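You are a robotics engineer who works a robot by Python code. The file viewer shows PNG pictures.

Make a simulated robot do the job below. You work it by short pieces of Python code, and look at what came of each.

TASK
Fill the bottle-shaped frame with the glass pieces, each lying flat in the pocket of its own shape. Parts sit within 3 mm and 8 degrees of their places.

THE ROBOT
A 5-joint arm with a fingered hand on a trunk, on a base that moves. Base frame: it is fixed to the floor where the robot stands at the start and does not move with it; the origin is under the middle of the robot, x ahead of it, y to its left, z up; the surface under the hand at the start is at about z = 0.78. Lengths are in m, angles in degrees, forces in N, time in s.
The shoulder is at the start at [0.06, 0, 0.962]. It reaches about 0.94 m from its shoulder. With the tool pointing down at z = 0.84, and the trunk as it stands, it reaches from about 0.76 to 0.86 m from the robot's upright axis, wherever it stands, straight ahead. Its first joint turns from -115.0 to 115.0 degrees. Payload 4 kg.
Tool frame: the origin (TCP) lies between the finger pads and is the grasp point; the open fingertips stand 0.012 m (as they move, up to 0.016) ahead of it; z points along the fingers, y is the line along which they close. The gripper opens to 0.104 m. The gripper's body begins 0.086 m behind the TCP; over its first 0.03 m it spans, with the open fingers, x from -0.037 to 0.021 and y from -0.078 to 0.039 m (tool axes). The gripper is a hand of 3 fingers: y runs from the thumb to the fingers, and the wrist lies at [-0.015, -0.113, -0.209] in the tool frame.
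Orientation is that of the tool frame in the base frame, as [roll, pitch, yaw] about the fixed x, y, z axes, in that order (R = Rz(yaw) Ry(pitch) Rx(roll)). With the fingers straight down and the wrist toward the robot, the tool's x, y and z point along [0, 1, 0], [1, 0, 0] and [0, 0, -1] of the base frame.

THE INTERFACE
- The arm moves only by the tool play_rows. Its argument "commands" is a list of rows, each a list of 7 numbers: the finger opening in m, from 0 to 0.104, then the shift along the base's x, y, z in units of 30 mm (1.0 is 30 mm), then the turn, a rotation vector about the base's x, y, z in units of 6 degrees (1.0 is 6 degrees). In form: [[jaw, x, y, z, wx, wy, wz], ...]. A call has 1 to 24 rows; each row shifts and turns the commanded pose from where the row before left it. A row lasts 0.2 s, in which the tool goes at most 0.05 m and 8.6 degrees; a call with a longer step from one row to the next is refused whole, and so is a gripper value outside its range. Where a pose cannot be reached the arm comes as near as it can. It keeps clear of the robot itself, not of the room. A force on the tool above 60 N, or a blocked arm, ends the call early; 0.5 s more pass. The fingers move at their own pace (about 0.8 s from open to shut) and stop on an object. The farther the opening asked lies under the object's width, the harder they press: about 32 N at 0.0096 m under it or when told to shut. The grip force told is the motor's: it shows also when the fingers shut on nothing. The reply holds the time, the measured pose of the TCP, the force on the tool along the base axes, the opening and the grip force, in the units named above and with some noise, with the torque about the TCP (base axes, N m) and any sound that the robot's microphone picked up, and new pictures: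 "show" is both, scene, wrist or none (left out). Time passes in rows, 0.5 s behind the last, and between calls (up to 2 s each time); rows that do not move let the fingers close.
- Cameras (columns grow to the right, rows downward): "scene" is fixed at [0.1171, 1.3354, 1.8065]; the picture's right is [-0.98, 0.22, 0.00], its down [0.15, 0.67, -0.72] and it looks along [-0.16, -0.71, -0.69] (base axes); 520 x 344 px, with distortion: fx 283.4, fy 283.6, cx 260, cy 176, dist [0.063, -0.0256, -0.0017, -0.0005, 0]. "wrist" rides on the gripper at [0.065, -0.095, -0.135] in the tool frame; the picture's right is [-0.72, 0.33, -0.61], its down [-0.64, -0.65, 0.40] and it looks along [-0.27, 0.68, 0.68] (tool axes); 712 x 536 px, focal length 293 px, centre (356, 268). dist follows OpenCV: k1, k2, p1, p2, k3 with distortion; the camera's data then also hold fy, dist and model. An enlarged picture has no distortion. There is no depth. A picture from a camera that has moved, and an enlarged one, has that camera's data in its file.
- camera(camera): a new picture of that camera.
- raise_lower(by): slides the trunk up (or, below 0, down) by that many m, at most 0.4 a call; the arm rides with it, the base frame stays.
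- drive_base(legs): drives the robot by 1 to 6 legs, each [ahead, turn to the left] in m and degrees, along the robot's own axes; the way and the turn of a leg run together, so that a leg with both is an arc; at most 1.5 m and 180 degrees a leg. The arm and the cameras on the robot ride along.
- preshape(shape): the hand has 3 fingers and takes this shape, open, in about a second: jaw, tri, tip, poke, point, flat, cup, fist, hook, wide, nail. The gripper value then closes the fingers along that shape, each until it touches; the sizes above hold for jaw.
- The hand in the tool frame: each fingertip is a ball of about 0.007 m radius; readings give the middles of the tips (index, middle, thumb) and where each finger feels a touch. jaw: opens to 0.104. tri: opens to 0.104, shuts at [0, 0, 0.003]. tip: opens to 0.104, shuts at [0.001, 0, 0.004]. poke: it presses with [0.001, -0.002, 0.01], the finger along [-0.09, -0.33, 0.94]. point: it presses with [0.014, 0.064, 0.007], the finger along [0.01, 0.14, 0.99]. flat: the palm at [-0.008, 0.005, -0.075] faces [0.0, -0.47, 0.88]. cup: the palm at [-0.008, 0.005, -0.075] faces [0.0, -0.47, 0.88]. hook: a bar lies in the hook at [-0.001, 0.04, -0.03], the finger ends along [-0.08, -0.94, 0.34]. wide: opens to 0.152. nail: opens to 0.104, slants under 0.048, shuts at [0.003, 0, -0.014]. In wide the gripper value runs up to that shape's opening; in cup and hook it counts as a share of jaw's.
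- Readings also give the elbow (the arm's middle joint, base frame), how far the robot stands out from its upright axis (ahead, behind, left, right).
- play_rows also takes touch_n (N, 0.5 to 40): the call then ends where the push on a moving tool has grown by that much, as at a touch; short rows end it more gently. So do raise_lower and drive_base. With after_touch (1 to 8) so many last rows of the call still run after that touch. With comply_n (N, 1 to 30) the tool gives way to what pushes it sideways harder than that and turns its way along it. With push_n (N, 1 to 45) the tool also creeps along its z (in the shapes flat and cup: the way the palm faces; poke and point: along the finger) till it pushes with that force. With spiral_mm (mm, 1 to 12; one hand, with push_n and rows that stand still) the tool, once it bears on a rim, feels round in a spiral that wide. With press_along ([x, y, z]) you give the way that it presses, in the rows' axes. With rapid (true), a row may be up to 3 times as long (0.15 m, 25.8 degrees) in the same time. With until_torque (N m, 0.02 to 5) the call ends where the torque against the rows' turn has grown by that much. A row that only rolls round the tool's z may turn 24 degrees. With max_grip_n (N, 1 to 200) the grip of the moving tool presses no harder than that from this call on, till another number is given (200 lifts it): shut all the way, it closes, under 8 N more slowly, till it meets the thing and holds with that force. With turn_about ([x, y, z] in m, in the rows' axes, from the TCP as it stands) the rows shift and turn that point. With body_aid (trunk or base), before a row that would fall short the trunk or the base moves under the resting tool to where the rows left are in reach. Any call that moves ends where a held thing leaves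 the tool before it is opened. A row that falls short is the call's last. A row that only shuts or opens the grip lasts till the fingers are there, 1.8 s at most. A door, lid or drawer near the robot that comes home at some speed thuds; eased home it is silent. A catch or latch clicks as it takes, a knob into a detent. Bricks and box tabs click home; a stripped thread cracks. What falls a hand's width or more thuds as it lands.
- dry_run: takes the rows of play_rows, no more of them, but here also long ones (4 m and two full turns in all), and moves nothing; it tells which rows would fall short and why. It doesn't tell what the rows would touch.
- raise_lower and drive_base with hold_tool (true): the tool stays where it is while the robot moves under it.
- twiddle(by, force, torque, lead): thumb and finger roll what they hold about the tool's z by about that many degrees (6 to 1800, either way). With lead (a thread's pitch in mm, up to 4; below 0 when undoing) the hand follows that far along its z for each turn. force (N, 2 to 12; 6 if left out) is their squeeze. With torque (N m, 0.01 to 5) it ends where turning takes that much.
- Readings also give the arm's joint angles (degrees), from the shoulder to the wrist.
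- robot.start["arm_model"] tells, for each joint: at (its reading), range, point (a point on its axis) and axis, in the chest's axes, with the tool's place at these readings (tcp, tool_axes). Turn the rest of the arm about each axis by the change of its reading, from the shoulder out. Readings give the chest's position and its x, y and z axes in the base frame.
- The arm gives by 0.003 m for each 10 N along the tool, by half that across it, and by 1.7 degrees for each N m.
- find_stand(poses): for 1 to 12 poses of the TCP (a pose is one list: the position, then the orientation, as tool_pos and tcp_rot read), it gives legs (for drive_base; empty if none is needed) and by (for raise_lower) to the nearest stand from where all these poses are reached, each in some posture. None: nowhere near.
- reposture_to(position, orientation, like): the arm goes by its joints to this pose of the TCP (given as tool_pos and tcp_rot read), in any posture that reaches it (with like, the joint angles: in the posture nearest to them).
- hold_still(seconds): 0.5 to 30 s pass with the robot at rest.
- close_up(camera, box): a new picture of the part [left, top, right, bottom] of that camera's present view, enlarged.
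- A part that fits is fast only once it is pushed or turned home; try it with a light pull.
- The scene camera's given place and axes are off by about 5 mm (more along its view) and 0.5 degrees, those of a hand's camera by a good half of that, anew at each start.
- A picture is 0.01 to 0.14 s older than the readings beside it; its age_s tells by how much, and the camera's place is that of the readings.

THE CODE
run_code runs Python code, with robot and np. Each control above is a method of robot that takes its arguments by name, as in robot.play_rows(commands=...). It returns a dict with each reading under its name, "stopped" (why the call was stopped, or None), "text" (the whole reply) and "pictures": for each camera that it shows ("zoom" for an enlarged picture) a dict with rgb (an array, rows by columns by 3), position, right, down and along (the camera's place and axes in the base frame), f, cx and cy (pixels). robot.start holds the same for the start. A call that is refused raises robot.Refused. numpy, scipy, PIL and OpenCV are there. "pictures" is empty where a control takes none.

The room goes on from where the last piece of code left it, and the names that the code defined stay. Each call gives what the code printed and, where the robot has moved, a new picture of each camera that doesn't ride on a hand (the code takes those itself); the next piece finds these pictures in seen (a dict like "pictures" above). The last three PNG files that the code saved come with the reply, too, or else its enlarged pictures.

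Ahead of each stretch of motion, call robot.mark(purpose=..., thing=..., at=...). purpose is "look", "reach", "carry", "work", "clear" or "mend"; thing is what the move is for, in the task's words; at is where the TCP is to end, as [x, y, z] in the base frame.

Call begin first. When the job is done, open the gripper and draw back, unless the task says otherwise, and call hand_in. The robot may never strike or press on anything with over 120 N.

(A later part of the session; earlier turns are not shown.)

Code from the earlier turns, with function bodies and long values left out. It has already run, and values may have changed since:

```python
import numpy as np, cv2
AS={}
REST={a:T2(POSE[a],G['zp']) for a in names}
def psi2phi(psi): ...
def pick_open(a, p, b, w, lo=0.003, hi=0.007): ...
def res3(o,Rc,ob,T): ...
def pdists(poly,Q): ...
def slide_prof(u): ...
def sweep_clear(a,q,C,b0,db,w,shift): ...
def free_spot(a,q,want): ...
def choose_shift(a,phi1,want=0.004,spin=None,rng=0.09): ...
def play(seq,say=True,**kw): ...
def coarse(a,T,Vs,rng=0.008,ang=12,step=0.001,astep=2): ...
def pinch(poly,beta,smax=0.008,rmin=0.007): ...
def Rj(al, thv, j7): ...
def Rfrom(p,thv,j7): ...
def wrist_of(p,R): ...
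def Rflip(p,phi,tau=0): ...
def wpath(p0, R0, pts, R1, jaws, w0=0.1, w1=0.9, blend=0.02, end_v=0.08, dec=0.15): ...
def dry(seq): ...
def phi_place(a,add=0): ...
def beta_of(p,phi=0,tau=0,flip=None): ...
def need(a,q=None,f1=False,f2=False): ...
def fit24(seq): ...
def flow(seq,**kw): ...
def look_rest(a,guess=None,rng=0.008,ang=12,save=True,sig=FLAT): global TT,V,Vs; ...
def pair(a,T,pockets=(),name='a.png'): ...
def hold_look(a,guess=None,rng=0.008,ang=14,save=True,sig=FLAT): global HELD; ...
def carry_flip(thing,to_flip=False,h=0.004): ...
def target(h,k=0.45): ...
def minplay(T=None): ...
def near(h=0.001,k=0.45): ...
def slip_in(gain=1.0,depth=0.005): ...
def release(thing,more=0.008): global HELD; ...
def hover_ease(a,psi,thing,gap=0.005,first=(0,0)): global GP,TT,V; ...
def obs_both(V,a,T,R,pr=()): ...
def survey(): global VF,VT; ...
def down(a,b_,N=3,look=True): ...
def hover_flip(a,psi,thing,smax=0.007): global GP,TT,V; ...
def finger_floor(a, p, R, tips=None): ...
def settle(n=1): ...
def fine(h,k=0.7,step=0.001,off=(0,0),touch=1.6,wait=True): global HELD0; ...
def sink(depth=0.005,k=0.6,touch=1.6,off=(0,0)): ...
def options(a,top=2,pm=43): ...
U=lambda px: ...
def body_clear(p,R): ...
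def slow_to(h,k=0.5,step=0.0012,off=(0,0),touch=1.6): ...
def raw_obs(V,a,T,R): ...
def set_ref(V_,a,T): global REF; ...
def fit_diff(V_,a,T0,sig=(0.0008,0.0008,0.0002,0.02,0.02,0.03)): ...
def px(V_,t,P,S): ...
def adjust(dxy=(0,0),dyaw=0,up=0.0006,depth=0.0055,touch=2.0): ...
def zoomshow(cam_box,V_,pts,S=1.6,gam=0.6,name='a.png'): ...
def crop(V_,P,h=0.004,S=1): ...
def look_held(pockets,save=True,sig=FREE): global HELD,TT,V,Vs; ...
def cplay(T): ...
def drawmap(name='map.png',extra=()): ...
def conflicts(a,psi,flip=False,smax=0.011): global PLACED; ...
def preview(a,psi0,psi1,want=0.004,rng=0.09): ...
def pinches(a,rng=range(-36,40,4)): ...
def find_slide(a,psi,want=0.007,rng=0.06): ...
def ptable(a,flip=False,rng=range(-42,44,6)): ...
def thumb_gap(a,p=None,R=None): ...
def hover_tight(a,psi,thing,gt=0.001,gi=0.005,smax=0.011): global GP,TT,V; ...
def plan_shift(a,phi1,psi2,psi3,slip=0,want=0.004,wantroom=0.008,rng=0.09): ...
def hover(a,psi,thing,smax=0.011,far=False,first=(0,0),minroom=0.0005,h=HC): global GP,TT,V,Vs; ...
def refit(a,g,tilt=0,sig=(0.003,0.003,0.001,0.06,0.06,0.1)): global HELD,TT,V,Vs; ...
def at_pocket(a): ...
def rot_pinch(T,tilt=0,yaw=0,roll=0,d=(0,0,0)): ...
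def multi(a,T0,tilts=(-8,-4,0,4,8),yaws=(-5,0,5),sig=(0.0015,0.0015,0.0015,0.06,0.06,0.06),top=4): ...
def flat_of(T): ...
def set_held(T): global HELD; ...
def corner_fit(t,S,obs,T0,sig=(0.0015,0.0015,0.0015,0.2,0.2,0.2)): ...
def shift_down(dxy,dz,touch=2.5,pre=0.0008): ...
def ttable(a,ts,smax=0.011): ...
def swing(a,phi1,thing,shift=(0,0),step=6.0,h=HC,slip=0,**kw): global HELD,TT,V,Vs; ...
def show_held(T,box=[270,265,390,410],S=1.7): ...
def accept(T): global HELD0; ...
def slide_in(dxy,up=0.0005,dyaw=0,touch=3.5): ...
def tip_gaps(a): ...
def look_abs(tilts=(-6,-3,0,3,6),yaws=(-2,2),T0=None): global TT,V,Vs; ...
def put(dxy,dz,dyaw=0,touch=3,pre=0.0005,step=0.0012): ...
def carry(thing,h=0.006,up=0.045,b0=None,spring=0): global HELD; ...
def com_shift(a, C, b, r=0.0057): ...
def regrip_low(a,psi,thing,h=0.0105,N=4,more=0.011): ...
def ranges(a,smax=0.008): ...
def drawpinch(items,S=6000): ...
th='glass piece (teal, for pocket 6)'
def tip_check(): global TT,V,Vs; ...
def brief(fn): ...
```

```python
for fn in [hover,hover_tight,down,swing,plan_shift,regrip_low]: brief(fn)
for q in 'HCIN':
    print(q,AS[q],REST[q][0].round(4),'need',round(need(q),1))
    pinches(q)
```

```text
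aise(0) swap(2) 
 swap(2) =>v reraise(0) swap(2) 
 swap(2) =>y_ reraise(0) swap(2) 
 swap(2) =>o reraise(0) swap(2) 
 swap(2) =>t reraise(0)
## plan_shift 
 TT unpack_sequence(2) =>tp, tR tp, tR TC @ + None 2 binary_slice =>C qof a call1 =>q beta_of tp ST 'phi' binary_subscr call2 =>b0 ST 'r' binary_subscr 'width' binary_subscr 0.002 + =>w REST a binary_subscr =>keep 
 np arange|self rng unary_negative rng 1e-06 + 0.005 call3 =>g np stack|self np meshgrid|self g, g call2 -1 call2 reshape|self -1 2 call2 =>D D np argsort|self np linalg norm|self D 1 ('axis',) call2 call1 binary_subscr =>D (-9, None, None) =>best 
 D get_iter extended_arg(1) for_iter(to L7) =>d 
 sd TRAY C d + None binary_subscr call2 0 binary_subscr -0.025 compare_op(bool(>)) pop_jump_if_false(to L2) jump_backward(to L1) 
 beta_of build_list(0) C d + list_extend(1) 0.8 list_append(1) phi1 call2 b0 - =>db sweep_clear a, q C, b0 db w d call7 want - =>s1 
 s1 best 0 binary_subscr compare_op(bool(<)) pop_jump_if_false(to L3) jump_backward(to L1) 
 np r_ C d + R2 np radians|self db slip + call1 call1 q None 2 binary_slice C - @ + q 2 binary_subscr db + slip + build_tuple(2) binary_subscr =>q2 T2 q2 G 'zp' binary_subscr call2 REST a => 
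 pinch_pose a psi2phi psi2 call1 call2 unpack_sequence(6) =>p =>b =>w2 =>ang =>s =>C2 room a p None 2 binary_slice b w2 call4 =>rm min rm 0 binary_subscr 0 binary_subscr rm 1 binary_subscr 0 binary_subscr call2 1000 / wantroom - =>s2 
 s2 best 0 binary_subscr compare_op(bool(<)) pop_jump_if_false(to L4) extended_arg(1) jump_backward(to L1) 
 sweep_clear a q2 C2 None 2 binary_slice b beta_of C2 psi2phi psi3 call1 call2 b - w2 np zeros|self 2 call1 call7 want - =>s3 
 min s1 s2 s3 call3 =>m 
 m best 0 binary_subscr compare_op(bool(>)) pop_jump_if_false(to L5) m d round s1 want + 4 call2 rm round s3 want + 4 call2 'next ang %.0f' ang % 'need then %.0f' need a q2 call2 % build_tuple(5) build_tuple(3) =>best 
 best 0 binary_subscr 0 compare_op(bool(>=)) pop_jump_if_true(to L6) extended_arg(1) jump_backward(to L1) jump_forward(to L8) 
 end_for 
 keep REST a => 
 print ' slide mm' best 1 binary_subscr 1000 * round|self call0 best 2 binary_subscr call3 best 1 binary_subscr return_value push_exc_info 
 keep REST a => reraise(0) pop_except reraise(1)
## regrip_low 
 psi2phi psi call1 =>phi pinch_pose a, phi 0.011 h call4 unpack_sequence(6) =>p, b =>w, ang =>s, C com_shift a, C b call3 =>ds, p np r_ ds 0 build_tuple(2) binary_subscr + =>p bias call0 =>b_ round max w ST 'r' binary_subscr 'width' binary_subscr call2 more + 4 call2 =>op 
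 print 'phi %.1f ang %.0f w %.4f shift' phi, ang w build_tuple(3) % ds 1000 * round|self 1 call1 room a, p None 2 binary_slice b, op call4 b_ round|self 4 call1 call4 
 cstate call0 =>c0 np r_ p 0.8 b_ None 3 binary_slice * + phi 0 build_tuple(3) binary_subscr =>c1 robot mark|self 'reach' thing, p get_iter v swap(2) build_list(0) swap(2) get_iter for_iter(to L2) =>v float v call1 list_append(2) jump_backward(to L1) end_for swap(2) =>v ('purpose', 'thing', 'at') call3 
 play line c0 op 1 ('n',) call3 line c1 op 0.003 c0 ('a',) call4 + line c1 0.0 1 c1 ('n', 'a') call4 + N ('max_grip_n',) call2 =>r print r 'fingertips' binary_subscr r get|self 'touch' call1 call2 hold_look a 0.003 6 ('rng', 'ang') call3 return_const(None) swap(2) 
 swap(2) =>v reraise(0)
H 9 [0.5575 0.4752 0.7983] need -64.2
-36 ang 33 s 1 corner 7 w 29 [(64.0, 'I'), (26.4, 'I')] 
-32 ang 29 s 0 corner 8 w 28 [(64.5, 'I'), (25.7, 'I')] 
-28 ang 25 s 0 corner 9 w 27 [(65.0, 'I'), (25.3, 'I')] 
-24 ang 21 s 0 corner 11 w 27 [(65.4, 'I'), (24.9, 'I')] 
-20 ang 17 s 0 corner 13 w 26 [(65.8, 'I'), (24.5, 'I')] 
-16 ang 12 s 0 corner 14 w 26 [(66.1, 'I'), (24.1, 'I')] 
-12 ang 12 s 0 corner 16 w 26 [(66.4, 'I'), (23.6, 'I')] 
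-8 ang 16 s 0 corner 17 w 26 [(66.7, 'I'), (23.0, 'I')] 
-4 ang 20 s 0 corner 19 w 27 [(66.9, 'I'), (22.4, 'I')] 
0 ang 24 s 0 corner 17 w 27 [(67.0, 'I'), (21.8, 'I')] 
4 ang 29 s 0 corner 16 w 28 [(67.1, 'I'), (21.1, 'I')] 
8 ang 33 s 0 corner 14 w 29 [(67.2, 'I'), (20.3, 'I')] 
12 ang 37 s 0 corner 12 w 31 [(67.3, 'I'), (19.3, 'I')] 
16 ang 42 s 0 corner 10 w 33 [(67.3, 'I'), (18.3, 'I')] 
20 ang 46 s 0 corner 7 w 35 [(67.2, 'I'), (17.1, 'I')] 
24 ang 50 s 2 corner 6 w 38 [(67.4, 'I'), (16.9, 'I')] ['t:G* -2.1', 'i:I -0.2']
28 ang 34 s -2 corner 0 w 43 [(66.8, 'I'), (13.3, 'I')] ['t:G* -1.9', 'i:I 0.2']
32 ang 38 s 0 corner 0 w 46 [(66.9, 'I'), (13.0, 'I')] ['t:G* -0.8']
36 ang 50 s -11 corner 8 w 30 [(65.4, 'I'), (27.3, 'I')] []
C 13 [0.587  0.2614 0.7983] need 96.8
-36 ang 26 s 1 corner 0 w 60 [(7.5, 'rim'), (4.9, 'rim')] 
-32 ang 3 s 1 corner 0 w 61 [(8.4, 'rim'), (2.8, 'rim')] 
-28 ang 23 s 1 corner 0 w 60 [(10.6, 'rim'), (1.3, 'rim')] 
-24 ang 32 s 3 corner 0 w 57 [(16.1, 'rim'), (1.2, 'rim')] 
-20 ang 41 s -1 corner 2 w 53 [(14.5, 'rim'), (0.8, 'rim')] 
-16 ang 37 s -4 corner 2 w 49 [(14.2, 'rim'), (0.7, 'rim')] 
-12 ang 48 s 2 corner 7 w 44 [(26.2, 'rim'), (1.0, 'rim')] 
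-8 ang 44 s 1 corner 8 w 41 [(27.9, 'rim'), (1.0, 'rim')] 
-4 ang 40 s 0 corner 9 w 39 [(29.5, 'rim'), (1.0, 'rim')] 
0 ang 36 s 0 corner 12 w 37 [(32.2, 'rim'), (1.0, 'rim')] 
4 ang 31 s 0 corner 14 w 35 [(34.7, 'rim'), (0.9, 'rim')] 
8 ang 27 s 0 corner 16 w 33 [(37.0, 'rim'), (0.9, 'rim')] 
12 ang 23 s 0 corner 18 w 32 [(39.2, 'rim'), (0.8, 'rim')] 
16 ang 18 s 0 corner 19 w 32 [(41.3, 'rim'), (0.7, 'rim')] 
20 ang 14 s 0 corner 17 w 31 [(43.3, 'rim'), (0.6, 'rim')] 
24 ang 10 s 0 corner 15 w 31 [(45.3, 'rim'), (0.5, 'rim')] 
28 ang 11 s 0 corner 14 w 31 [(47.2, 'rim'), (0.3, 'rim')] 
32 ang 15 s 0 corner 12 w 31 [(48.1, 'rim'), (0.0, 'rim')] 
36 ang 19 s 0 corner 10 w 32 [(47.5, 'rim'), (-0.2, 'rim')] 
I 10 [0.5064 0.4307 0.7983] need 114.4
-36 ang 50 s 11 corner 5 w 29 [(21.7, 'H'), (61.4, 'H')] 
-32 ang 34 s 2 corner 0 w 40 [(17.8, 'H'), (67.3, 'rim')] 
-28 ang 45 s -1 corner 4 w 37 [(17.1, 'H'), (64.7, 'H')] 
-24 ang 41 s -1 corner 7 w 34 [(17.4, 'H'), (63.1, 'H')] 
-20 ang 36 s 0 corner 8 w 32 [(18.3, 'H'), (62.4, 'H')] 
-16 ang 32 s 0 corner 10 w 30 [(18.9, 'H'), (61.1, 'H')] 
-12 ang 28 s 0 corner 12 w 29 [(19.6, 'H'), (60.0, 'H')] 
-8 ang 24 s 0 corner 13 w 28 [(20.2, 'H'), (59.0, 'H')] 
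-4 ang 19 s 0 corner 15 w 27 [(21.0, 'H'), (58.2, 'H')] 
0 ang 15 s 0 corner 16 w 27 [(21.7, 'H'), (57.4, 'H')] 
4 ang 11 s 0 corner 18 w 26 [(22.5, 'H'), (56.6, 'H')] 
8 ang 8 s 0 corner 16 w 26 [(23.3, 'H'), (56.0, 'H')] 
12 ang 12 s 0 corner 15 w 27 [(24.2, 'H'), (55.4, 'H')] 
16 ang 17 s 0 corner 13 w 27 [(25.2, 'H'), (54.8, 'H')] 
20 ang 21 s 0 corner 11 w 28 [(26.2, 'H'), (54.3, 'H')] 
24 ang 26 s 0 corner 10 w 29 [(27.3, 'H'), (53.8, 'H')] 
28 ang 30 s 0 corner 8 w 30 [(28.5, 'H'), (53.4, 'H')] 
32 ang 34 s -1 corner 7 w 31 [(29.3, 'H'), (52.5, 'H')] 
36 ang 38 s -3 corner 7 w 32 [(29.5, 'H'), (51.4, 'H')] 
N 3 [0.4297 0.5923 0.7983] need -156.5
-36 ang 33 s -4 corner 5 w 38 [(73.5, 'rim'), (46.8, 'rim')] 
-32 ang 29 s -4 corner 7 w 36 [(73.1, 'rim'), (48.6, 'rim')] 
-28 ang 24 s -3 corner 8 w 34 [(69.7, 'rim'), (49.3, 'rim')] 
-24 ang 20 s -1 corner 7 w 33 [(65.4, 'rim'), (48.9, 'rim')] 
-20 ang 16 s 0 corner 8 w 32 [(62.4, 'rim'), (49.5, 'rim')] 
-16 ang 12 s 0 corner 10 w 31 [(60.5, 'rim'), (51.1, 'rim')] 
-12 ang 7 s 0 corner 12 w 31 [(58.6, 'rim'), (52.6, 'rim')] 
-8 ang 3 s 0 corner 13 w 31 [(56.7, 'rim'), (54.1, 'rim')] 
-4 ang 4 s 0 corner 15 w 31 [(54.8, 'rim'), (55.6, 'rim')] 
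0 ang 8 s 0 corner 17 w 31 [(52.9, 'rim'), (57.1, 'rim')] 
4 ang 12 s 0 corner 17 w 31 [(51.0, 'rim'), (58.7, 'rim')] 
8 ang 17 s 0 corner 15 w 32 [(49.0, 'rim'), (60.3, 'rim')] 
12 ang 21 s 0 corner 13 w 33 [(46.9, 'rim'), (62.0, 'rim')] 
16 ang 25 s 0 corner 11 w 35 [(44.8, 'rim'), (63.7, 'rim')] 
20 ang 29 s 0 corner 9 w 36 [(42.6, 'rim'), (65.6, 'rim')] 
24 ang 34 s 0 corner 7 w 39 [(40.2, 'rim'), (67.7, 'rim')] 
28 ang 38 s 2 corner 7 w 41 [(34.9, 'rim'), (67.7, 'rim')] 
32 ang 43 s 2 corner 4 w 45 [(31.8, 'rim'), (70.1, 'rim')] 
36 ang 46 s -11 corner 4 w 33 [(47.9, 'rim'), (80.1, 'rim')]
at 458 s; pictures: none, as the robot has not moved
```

```python
a='H'; th='glass piece (blue, for pocket 9)'
b_=hover(a,-6,th,far=True,first=(0,0))
```

```text
H pinch phi 4.5 w 0.0263 ang 18 s 0.000 open 0.0403 slack 0.0157 [(66.8, 'I'), (22.7, 'I')]
t 461.2 p [0.5573, 0.4753, 0.8159] beta 35.99 phi 4.70 tau -0.10 F [0.5, 0.4, -0.5] w 0.0408 g 0.1 stop None
 loc n 108 in 0.99 true-read mm [-0.55  0.36  0.54] deg [-0.07 -0.07  0.2 ]
 bias [ 1.700e-03 -1.000e-04 -2.000e-04 -5.420e-02  1.155e-01]
 fit H p [0.5576 0.4752 0.7984] yaw 104.81 tilt x -0.00 y -0.00 (100, 0.95, [30, 23, 18, 24])
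 now ang 18 s 0.000 w 0.0263 need -64.4 moved [0.1 0.  0.2]
at 461 s; pictures: scene, a.png
```

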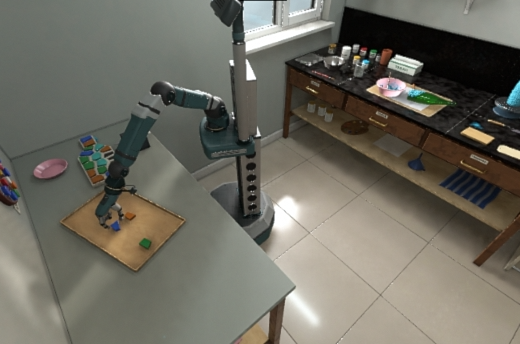

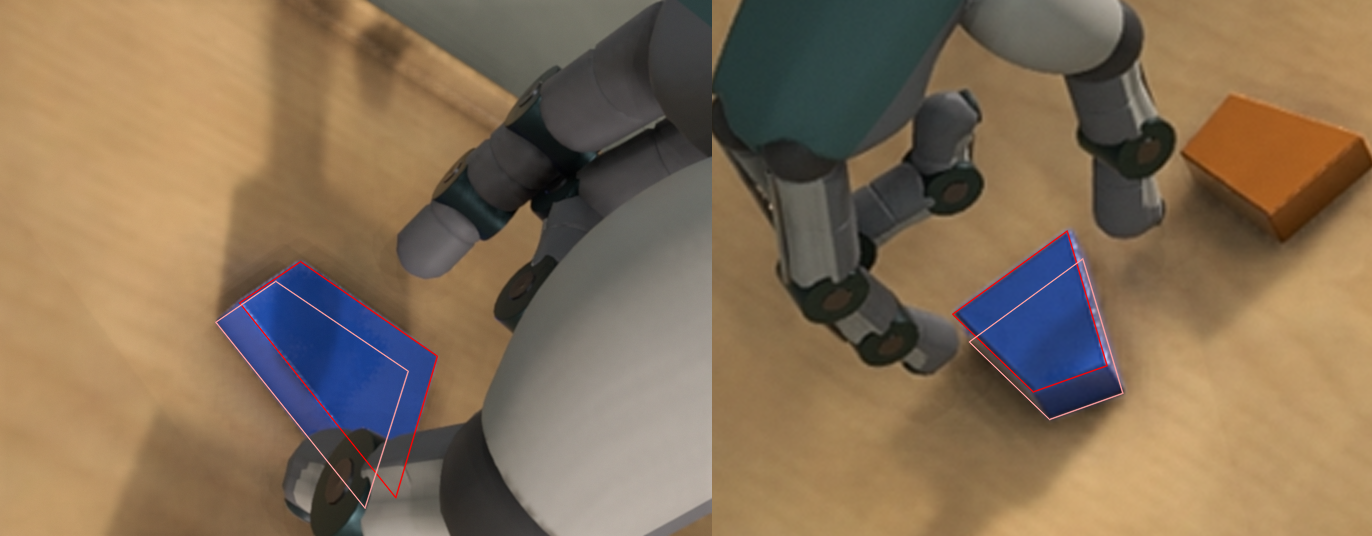

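```python
down(a,b_,N=4)
print(psi2phi(-44))
ttable(a) if False else None
for ps in (30,34,38,42):
    d=plan_shift(a,psi2phi(-44),ps,ps-28,slip=4)
```

```text
t 462.4 p [0.5583, 0.4761, 0.7995] beta 35.99 phi 4.60 tau -0.10 F [-0.4, -0.2, 0.5] w 0.0408 g 0.0 stop None
t 463.7 p [0.5585, 0.4761, 0.7997] beta 35.98 phi 4.60 tau -0.20 F [-0.4, 0.1, -0.1] w 0.0268 g 2.7 stop None
[[0.0004, 0.019, 0.0043], [-0.0095, -0.0045, -0.0496], [-0.0002, -0.0196, 0.0033]] [[0.0003, 0.0126, 0.0037], None, [-0.0018, -0.0145, 0.0023]]
 loc n 101 in 1.00 true-read mm [ 0.16  0.01 -0.8 ] deg [-0.14  0.12  0.08]
 fit H p [0.5574 0.4746 0.7984] yaw 105.70 tilt x -0.00 y -0.00 (100, 0.9, [27, 24, 18, 21])
  score 0.70
 in hand mm [-0.5 -1.9  0.5] tips over floor [8.3, 9.2] need -65.3 bias [ 0.0009 -0.0006  0.0007 -0.0147  0.0232]
46.69586549575348
 slide mm [0. 0.] (np.float64(0.0225), [(65.5, 'rim'), (17.4, 'I')], np.float64(0.0142), 'next ang 21', 'need then -30')
 slide mm [0. 0.] (np.float64(0.0225), [(66.8, 'rim'), (18.8, 'I')], np.float64(0.0149), 'next ang 17', 'need then -30')
 slide mm [0. 0.] (np.float64(0.0225), [(67.7, 'rim'), (21.0, 'I')], np.float64(0.0164), 'next ang 14', 'need then -30')
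 slide mm [0. 0.] (np.float64(0.0225), [(68.1, 'I'), (23.9, 'I')], np.float64(0.0186), 'next ang 18', 'need then -30')
at 464 s; pictures: scene, a.png
```

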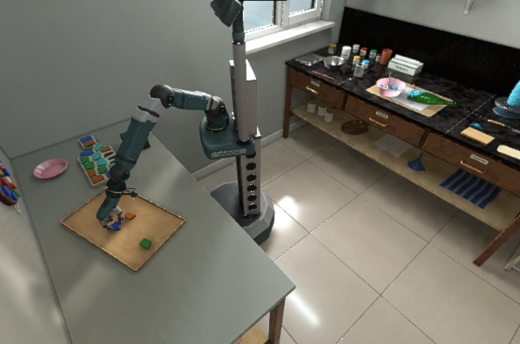

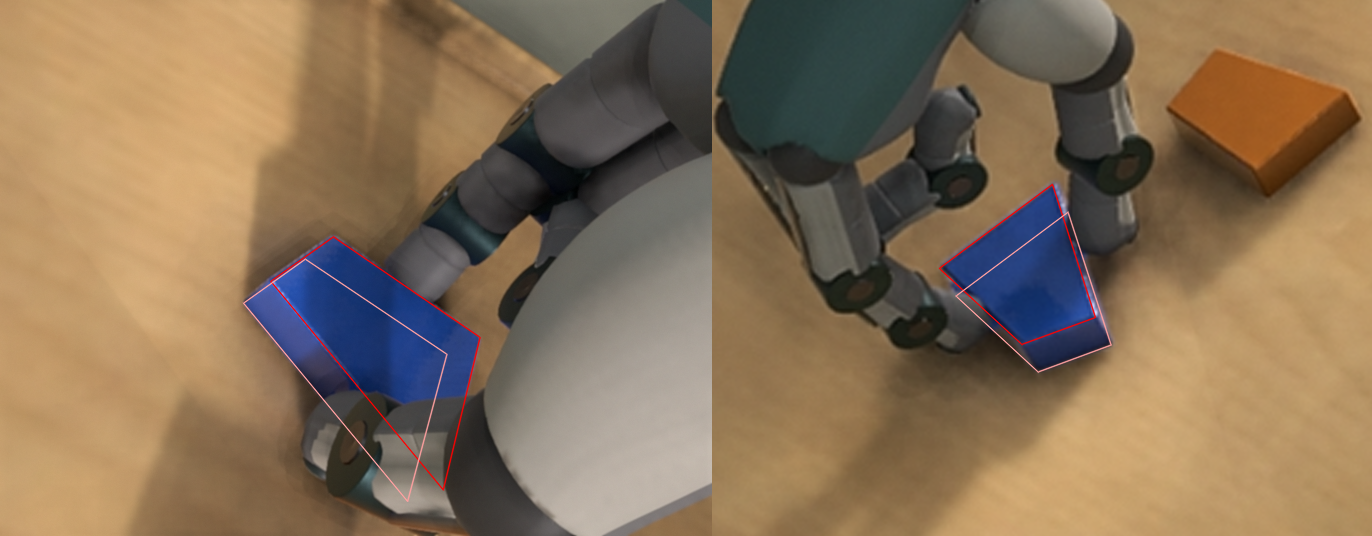

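```python
swing(a,psi2phi(-44),th,np.zeros(2),slip=4)
pinches(a,range(20,48,2))
```

```text
t 466.6 p [0.5573, 0.4711, 0.7982] beta -3.81 phi 46.30 tau 0.28 F [-0.2, -0.2, -0.6] w 0.0239 g 4.2 stop None
[[0.0006, 0.0185, 0.0046], [-0.009, -0.004, -0.0551], [-0.0002, -0.0196, 0.0033]] [[-0.0003, 0.0128, 0.0037], None, [-0.0013, -0.0153, 0.0015]]
 loc n 69 in 0.78 true-read mm [2.03 0.37 0.05] deg [ 0.09 -0.23  0.1 ]
 fit p [0.5569 0.4714 0.7986] yaw 71.41 tilt x 0.04 y 0.37 (98, 0.97, [17, 41, 18, 19]) [95, 95, 95, 95] turned -34.3 of -39.8
 in hand mm [ 0.1 -2.4 -0.4] tips over floor [9.1, 9.5] bottom [0.3 0.1 0.2 0.3] need -31.2
20 ang 7 s 7 corner 0 w 50 [(68.2, 'rim'), (4.6, 'I')] []
22 ang 4 s 8 corner 0 w 50 [(67.3, 'I'), (4.6, 'I')] []
24 ang 2 s 9 corner 0 w 50 [(66.2, 'I'), (4.7, 'I')] []
26 ang 27 s 2 corner 6 w 47 [(67.8, 'rim'), (11.2, 'I')] []
28 ang 25 s 2 corner 7 w 46 [(68.3, 'I'), (12.1, 'I')] []
30 ang 22 s 1 corner 7 w 45 [(68.1, 'I'), (13.8, 'I')] []
32 ang 20 s 0 corner 7 w 44 [(67.9, 'I'), (15.4, 'I')] []
34 ang 18 s 0 corner 8 w 44 [(67.1, 'I'), (16.2, 'I')] []
36 ang 16 s 0 corner 8 w 44 [(66.4, 'I'), (16.9, 'I')] []
38 ang 14 s 0 corner 7 w 44 [(65.7, 'I'), (17.6, 'I')] []
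40 ang 15 s -1 corner 7 w 44 [(65.4, 'I'), (19.2, 'I')] []
42 ang 17 s -2 corner 7 w 43 [(65.1, 'I'), (20.8, 'I')] []
44 ang 19 s -4 corner 8 w 43 [(65.2, 'I'), (23.2, 'I')] []
46 ang 21 s -5 corner 8 w 42 [(64.9, 'I'), (24.7, 'I')] []
at 467 s; pictures: scene, a.png
```

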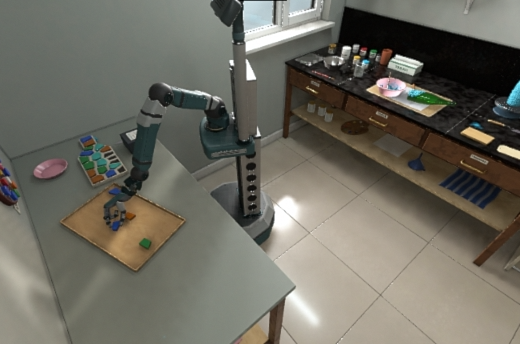

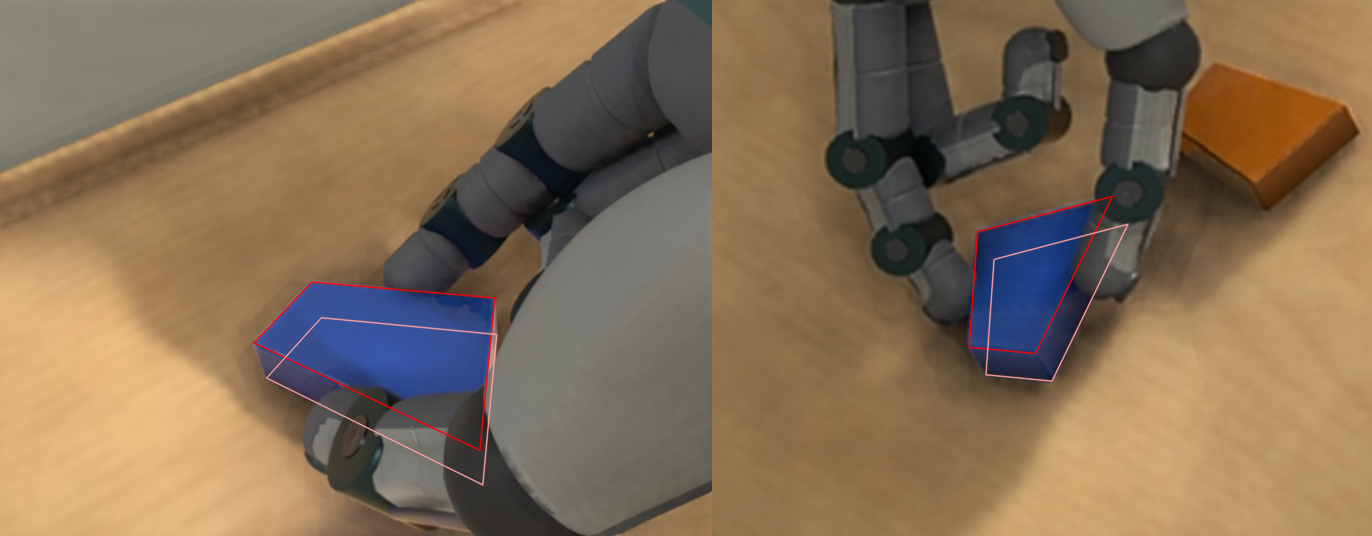

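```python
b_=hover(a,37,th,h=0.0102)
```

```text
H pinch phi -34.6 w 0.0441 ang 15 s 0.000 open 0.0581 slack 0.0103 [(66.0, 'I'), (17.3, 'I')]
t 471.8 p [0.5542, 0.4735, 0.8154] beta 82.27 phi -34.80 tau -0.25 F [-1.1, -0.1, -1.0] w 0.057 g 0.0 stop None
 loc n 126 in 0.98 true-read mm [-0.14  0.86 -0.24] deg [-0.1  -0.03  0.1 ]
 bias [1.100e-03 1.000e-04 1.000e-03 2.391e-01 1.500e-01]
 fit H p [0.5569 0.4714 0.7984] yaw 71.16 tilt x 0.00 y -0.00 (114, 0.97, [16, 25, 13, 57])
 now ang 15 s 0.000 w 0.0441 need -31.0 moved [ 0.  -0.  -0.3]
at 472 s; pictures: scene, a.png
```

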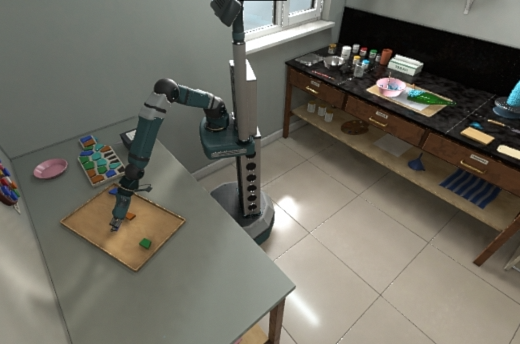

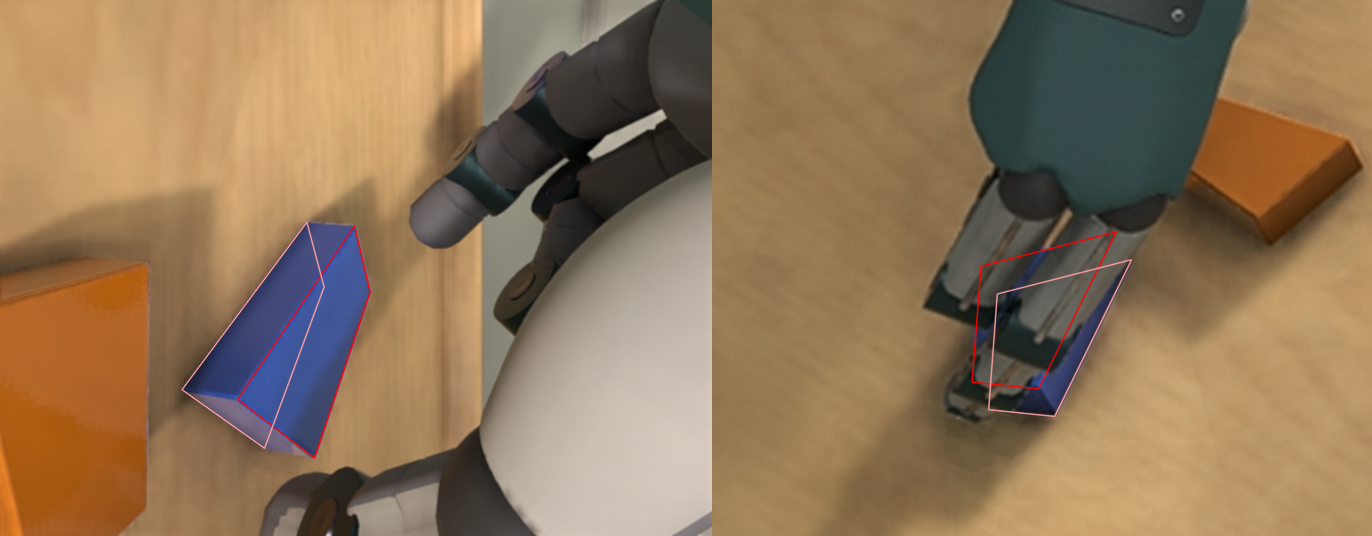

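```python
down(a,b_,N=4)
pe=phi_place(a); print('pe',pe); print(choose_shift(a,pe+7))
```

```text
t 473.1 p [0.5553, 0.4721, 0.799] beta 82.06 phi -34.80 tau -0.08 F [0.2, -0.3, 0.2] w 0.057 g 0.0 stop None
t 474.6 p [0.5554, 0.4722, 0.799] beta 82.06 phi -34.80 tau -0.08 F [-0.3, 0.4, -0.1] w 0.0411 g 4.4 stop None
[[-0.0003, 0.0266, 0.0035], [-0.0088, -0.0044, -0.0517], [-0.0003, -0.0285, 0.0026]] [[0.0012, 0.0223, 0.0033], None, [0.0009, -0.0228, 0.0024]]
 loc n 75 in 0.99 true-read mm [-0.09  0.57 -0.7 ] deg [ 0.03 -0.04  0.04]
 fit H p [0.5569 0.4689 0.7983] yaw 70.89 tilt x 0.00 y 0.00 (65, 0.91, [1, 19, 9, 30])
  score 0.40
 in hand mm [-1.7 -3.6  1.2] tips over floor [9.3, 9.9] need -30.8 bias [0.0006 0.0017 0.002  0.2384 0.1202]
pe -6.265743136829221
 slide mm [0. 0.] clear 0.0118 margin 0.0078
(array([8.32667268e-17, 8.32667268e-17]), np.float64(0.011837908109544229))
at 475 s; pictures: scene, a.png
```

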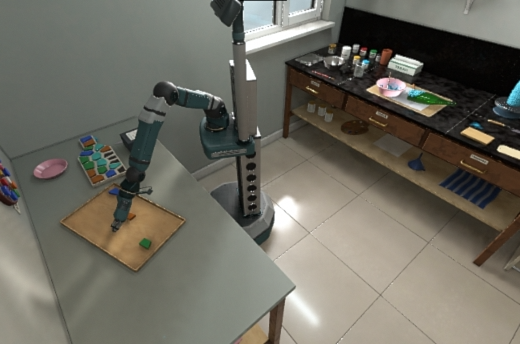

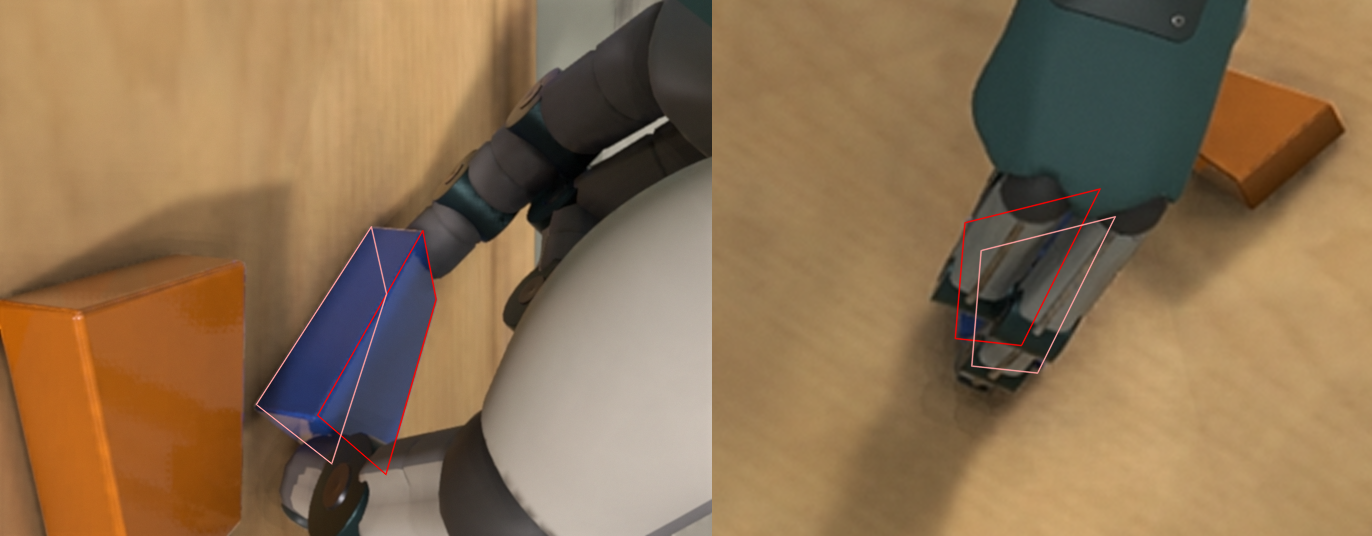

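```python
swing(a,pe+9,th,np.zeros(2),dz=0.0003,slip=2)
at_pocket(a)
```

```text
t 477.3 p [0.5584, 0.4727, 0.8009] beta 38.60 phi 2.50 tau -0.00 F [-0.1, -0.3, -0.9] w 0.0414 g 3.6 stop None
[[0.0005, 0.0254, 0.0046], [-0.0094, -0.0032, -0.0547], [-0.0015, -0.0295, 0.0028]] [[0.0012, 0.0225, 0.0035], None, [-0.0006, -0.0225, 0.0025]]
 loc n 107 in 1.00 true-read mm [-0.28  0.34 -0.57] deg [0.07 0.03 0.12]
 fit p [0.5548 0.4698 0.801 ] yaw 30.30 tilt x 5.04 y 5.36 (136, 0.93, [18, 41, 12, 55]) [126, 126, 126, 126] turned -40.4 of -43.5
 in hand mm [-0.5 -4.6 -0.7] tips over floor [9.4, 11.1] bottom [5.  0.8 1.3 3.5] need 9.7
at pocket [ 0.6215  0.0358  0.8108 -4.4033 -1.0644] [0.2 0.  0.1 0.1] [(-0.7, 'O'), (-0.6, 'frame')]
at 477 s; pictures: scene, a.png
```

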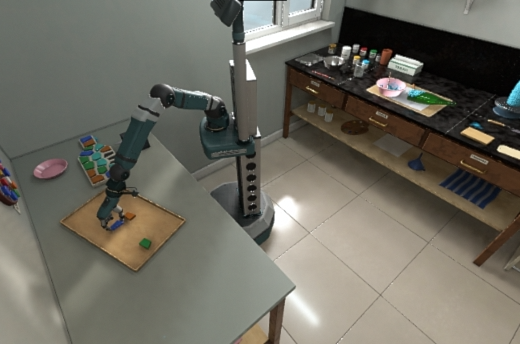

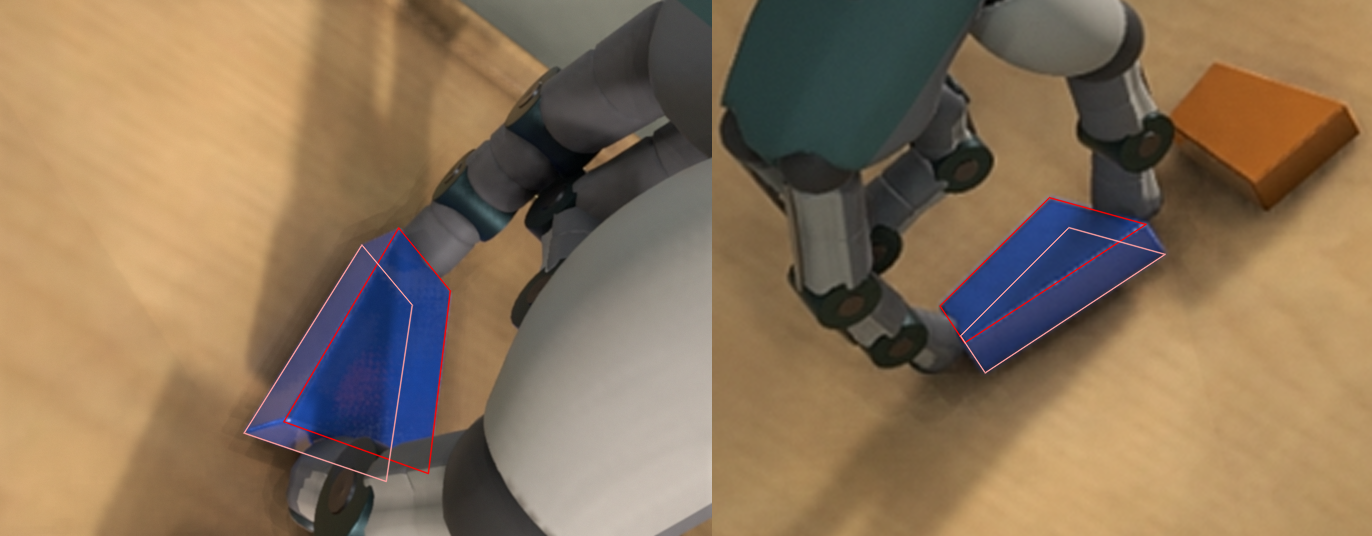

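```python
T=carry(th,h=0.006,spring=1.0,b0=[0.0005,0.0018,0.0005,0.2,0.2])
```

```text
at pocket phi -4.4 tau -1.1 tilt 1.3 {'box': 0.051, 'wall': 0.331, 'floor': 0.026} [(-0.4, 'O'), (-0.3, 'frame')]
t 481.0 p [0.6217, 0.0366, 0.8183] beta 8.29 phi -4.40 tau -1.20 F [0.4, -0.2, 0.1] w 0.0387 g 4.4 stop None
 settled by [ 0.2  0.2 -0.2] [[0.0007, 0.0272, 0.0043], [-0.0094, -0.0032, -0.0547], [0.0001, -0.0282, 0.003]] [[0.0008, 0.0221, 0.0051], None, [0.0008, -0.0227, 0.0036]]
 loc n 231 in 0.95 true-read mm [ 0.74 -0.84 -1.07] deg [ 0.06 -0.06  0.04]
138 3 -2 (172, 0.8, [21, 28, 9, 79])
 err mm [0.96 1.78] yaw -2.40 play [ 2.2  1.8 -0.4 -2. ] bottom over rim [8.3 4.6 5.1 7. ]
137 6 -2 (173, 0.79, [19, 30, 10, 78])
 err mm [0.96 1.83] yaw -2.39 play [ 2.3  1.9 -0.4 -2.1] bottom over rim [8.3 4.4 5.1 7.2]
135 3 2 (169, 0.8, [19, 27, 9, 80])
 err mm [1.   1.77] yaw -2.26 play [ 2.3  1.9 -0.4 -1.9] bottom over rim [8.2 4.5 5.1 7.1]
 moved in hand mm [ 0.   0.8 -0. ] deg [1.2 5.  2.5]
 flat: err mm [0.86 2.2 ] yaw -2.40 play [ 2.2  1.9 -0.4 -2.2] bottom over rim [4.6 4.6 4.6 4.6]
 corners (play to its two walls, height): [([-2.0, 3.6], 8.3), ([2.2, 3.5], 4.6), ([0.4, 1.8], 5.1), ([-0.4, 0.0], 7.0)]
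 ref [(3, np.float64(-0.01195472007580531), 46), (3, np.float64(0.0), 44), (1, np.float64(0.0), 30), (0, np.float64(-0.01195472007580531), 13)]
 bias [-0.0006  0.0016  0.0006  0.1595  0.4005] fingers may sink [(3.2, 'O'), (5.2, 'frame')]
at 481 s; pictures: scene, b.png, a.png
```

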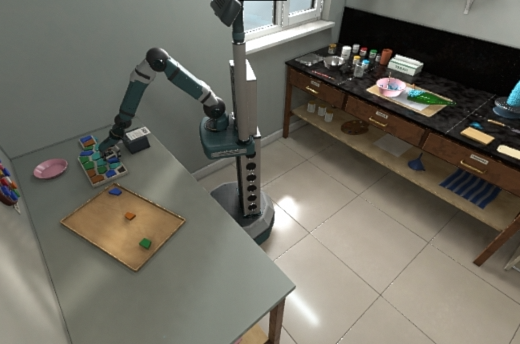

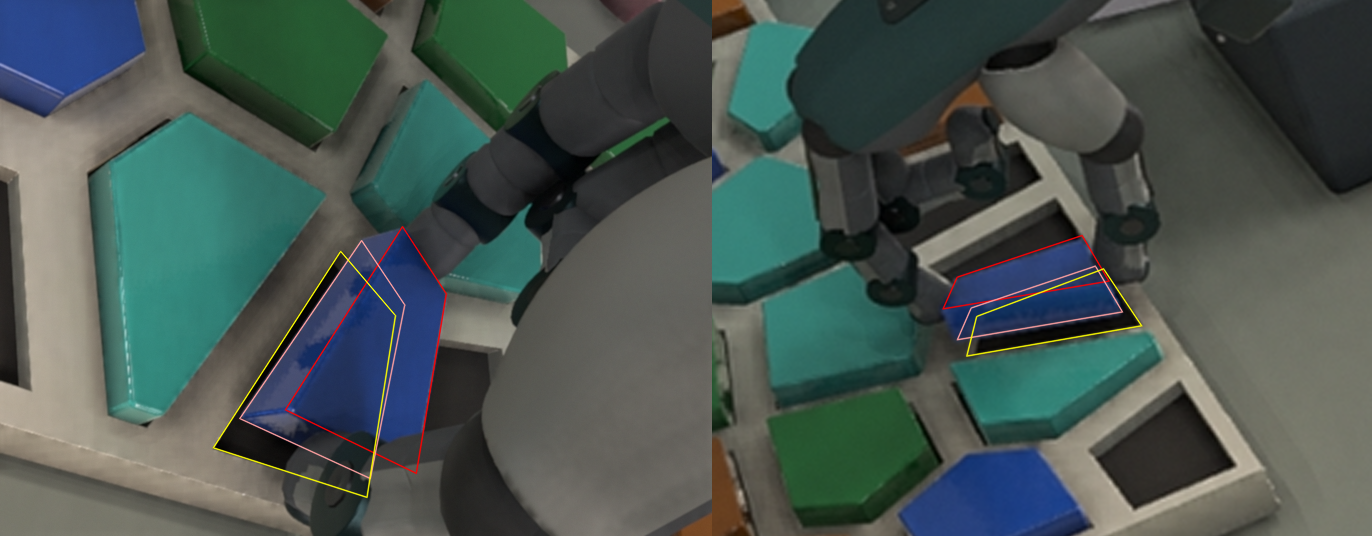

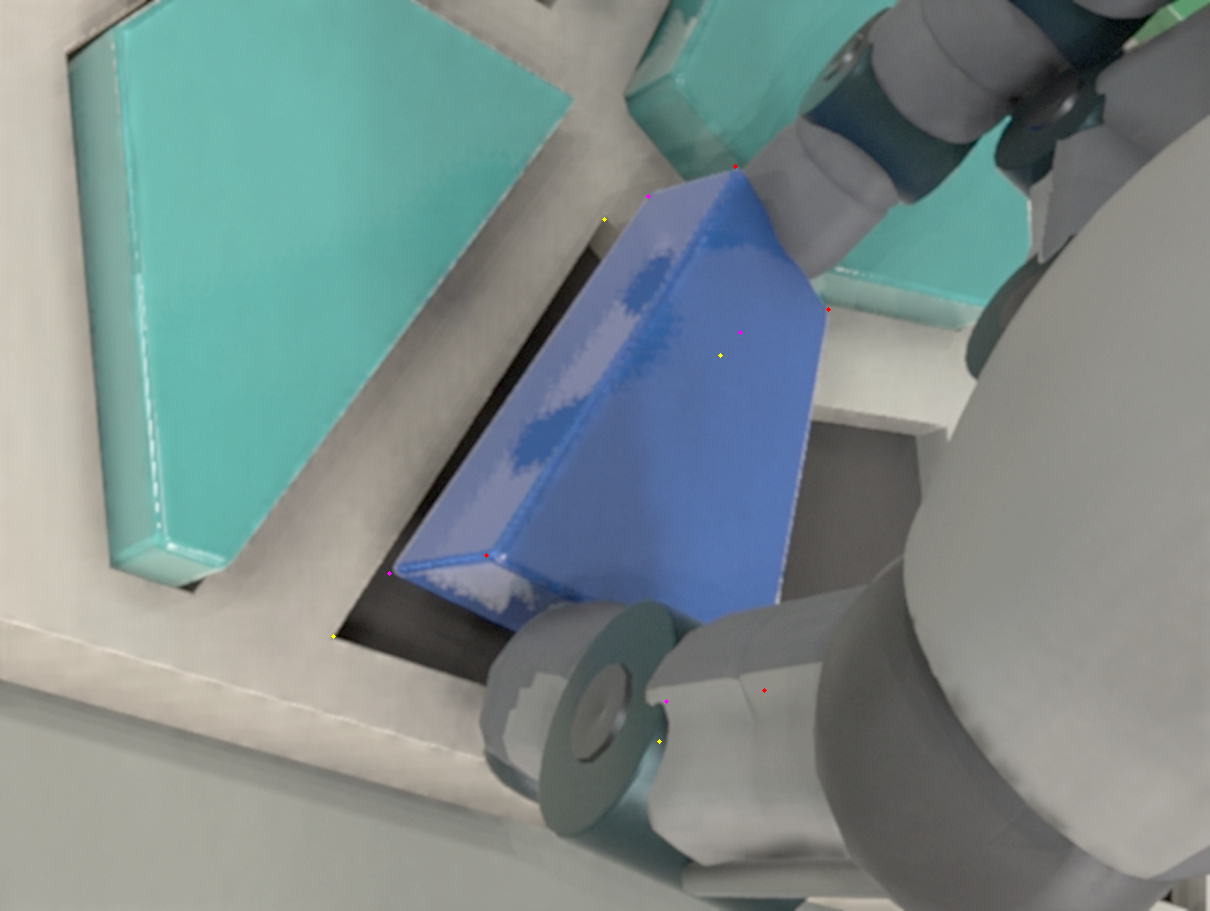

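```python
T=put(np.array([-0.0008,-0.0019]),0.003,2.4,touch=2.5)
```

```text
t 482.8 p [0.6204, 0.0355, 0.815] beta 10.51 phi -6.10 tau -0.99 F [-0.5, 0.4, -0.6] w 0.0387 g 4.0 stop None
[[0.0015, 0.0214, 0.004], None, [0.0005, -0.0231, 0.0027]]
 settled by [0. 0. 0.] [[0.0007, 0.0272, 0.0043], [-0.0094, -0.0032, -0.0547], [0.0001, -0.0282, 0.003]] [[0.0011, 0.022, 0.0043], None, [0.0011, -0.0228, 0.003]]
 loc n 230 in 0.94 true-read mm [ 0.93 -0.86 -1.28] deg [ 0.02 -0.08  0.06]
 edges (no., z, n, mm since pick): [(3, np.float64(-0.01195472007580531), 29, 0.13), (3, np.float64(0.0), 28, -0.07), (1, np.float64(0.0), 18, 0.0), (0, np.float64(-0.01195472007580531), 2, -0.51)] in 0.99
 since pick: mm [ 0.06  0.12 -0.17] deg [0.  0.6 0.1]
 err mm [-0.27  0.23] yaw -0.28 play [0.8 1.6 1.3 0.4] bottom over rim [4.9 1.8 2.  3.6]
 flat: err mm [-0.39  0.55] yaw -0.28 play [0.8 1.6 1.3 0.3] bottom over rim [1.8 1.8 1.8 1.8]
 corners (play to its two walls, height): [([0.4, 1.0], 4.9), ([0.8, 1.7], 1.8), ([1.4, 1.6], 2.0), ([0.6, 1.3], 3.6)]
 bias [-2.000e-04  1.500e-03  9.000e-04 -2.710e-02  2.118e-01] fingers may sink [(1.8, 'O'), (2.0, 'frame')] [-0.16, 0.09, -0.24]
at 483 s; pictures: scene, a.png
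```

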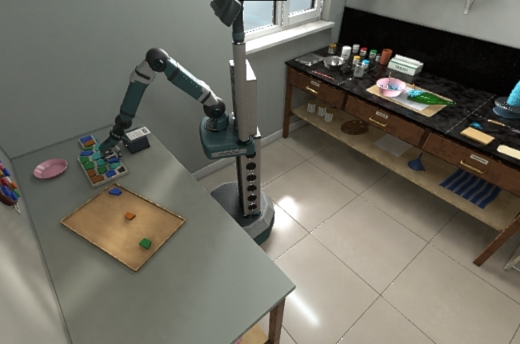

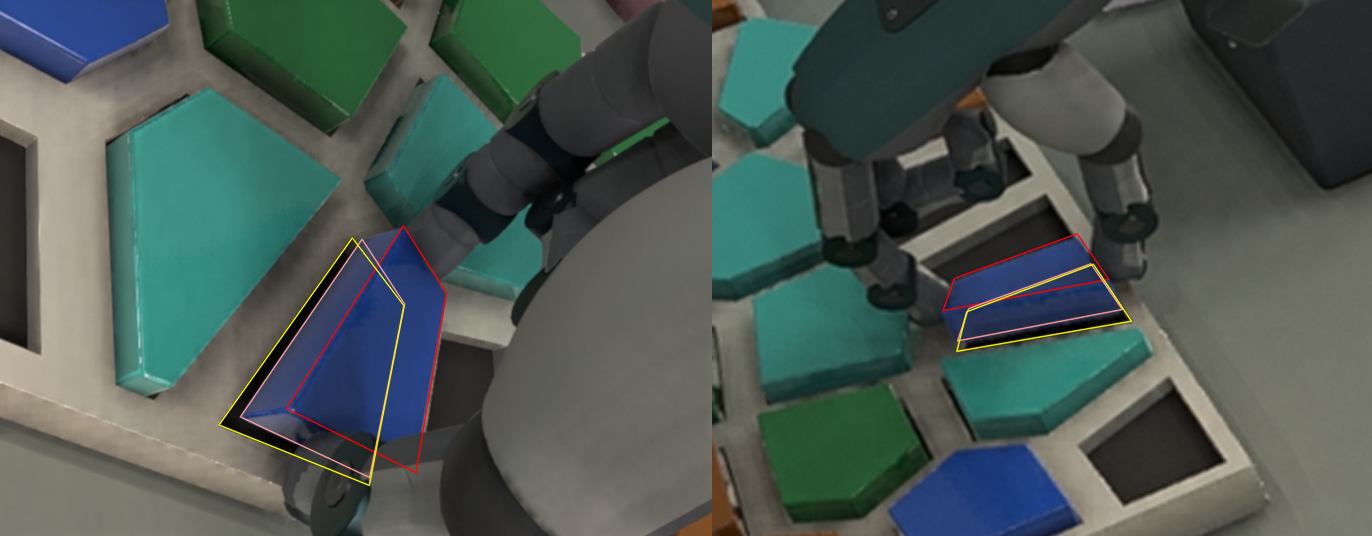

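```python
T=put(np.array([0.0002,-0.0006]),0.0033,0.2,touch=2.5,step=0.001,pre=0.0002)
```

```text
t 484.9 p [0.6201, 0.0354, 0.8117] beta 10.71 phi -6.40 tau -0.99 F [-0.2, 0.9, 1.4] w 0.0392 g 4.1 stop None
[[0.0014, 0.0205, 0.004], None, [0.0015, -0.023, 0.0031]]
 settled by [-0.1  0.   0. ] [[0.0, 0.0255, 0.0032], [-0.0094, -0.0032, -0.0547], [0.0001, -0.0282, 0.003]] [[0.0004, 0.0209, 0.0044], None, [0.0009, -0.0227, 0.0029]]
 loc n 214 in 0.93 true-read mm [ 0.95 -1.98 -0.47] deg [ 0.11 -0.01  0.14]
 edges (no., z, n, mm since pick): [(3, np.float64(0.0), 28, 1.56), (1, np.float64(0.0), 18, 0.5)] in 1.00
 since pick: mm [0.68 0.16 0.12] deg [-0.3 -7.1 -0.3]
 err mm [-0.45 -1.64] yaw 0.26 play [-0.3 -0.5  1.4  2.7] bottom over rim [-0.2  1.2  0.4 -0.4]
 flat: err mm [-0.46 -1.79] yaw 0.26 play [-0.3 -0.6  1.4  2.7] bottom over rim [-0.4 -0.4 -0.4 -0.4]
 corners (play to its two walls, height): [([-0.3, 2.9], -0.2), ([-0.5, -0.1], 1.2), ([-0.4, 1.4], 0.4), ([1.5, 2.7], -0.4)]
 bias [ 4.000e-04  2.100e-03  1.000e-04 -2.440e-02  1.637e-01] fingers may sink [(1.5, 'O'), (-0.5, 'frame')] [-0.12, 1.17, 0.94]
at 485 s; pictures: scene, a.png
```

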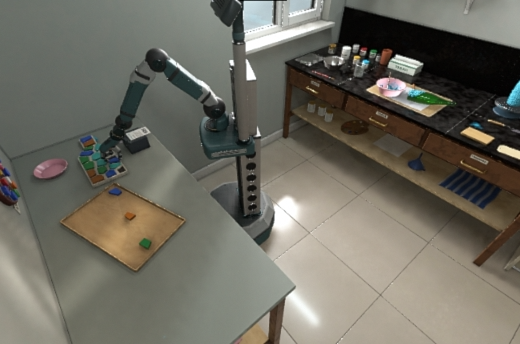

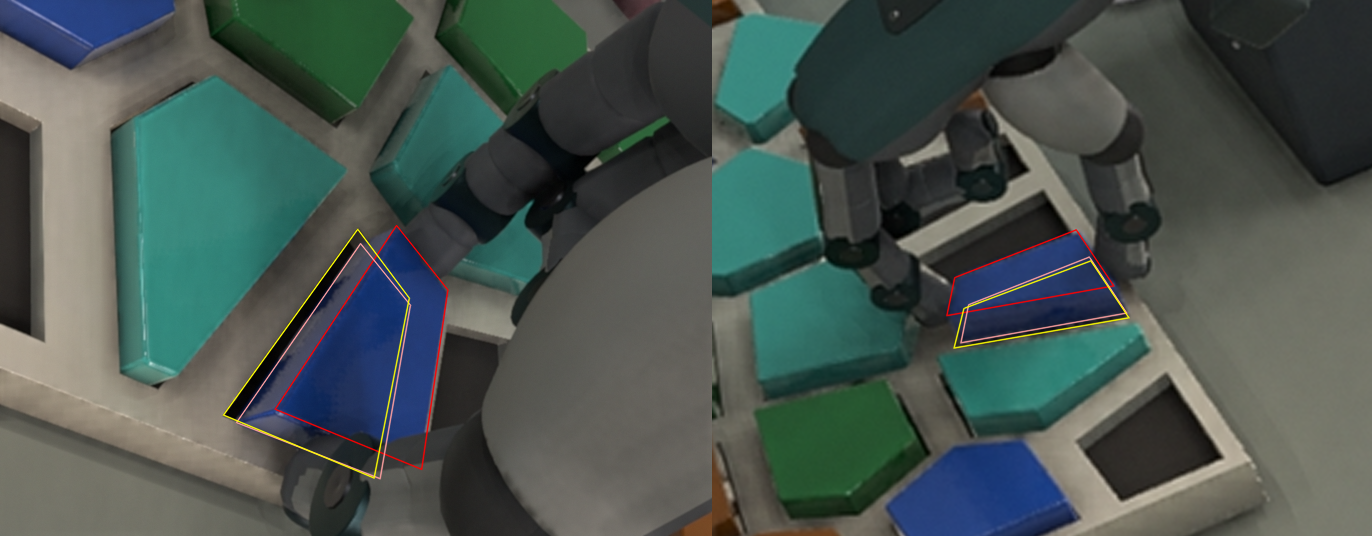

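```python
T=slide_in(np.array([0.0005,0.0013]),up=0)
```

```text
t 486.2 p [0.6216, 0.035, 0.8105] beta 10.82 phi -6.30 tau -1.09 F [-1.1, 0.3, 2.6] w 0.0392 g 4.0 stop None
[[0.0017, 0.0219, 0.0063], None, [0.0003, -0.0233, 0.0028]]
 settled by [ 0.1  0.  -0.1] [[0.0, 0.0255, 0.0032], [-0.0094, -0.0032, -0.0547], [-0.0001, -0.0301, 0.0025]] [[0.0022, 0.022, 0.006], None, [0.0006, -0.024, 0.0031]]
 loc n 223 in 0.96 true-read mm [ 0.26 -0.85  0.17] deg [-0.03 -0.01  0.01]
 edges (no., z, n, mm since pick): [(3, np.float64(0.0), 28, 1.76), (1, np.float64(0.0), 18, 0.54)] in 1.00
 since pick: mm [0.78 0.18 0.14] deg [-0.2 -7.8 -0.1]
 err mm [ 0.59 -0.93] yaw 0.01 play [ 1.  -0.2  0.4  2.2] bottom over rim [-1.1  0.8 -0.1 -1.2]
 flat: err mm [ 0.59 -1.13] yaw 0.01 play [ 1.  -0.3  0.4  2.2] bottom over rim [-1.2 -1.2 -1.2 -1.2]
 corners (play to its two walls, height): [([1.0, 2.2], -1.1), ([-0.2, 1.1], 0.8), ([-0.2, 0.4], -0.1), ([0.4, 2.2], -1.2)]
 bias [-1.000e-04  2.700e-03  8.000e-04  1.073e-01  2.288e-01] fingers may sink [(0.2, 'O'), (-0.7, 'frame')] [-0.49, 0.46, 1.8]
at 487 s; pictures: scene, a.png
```

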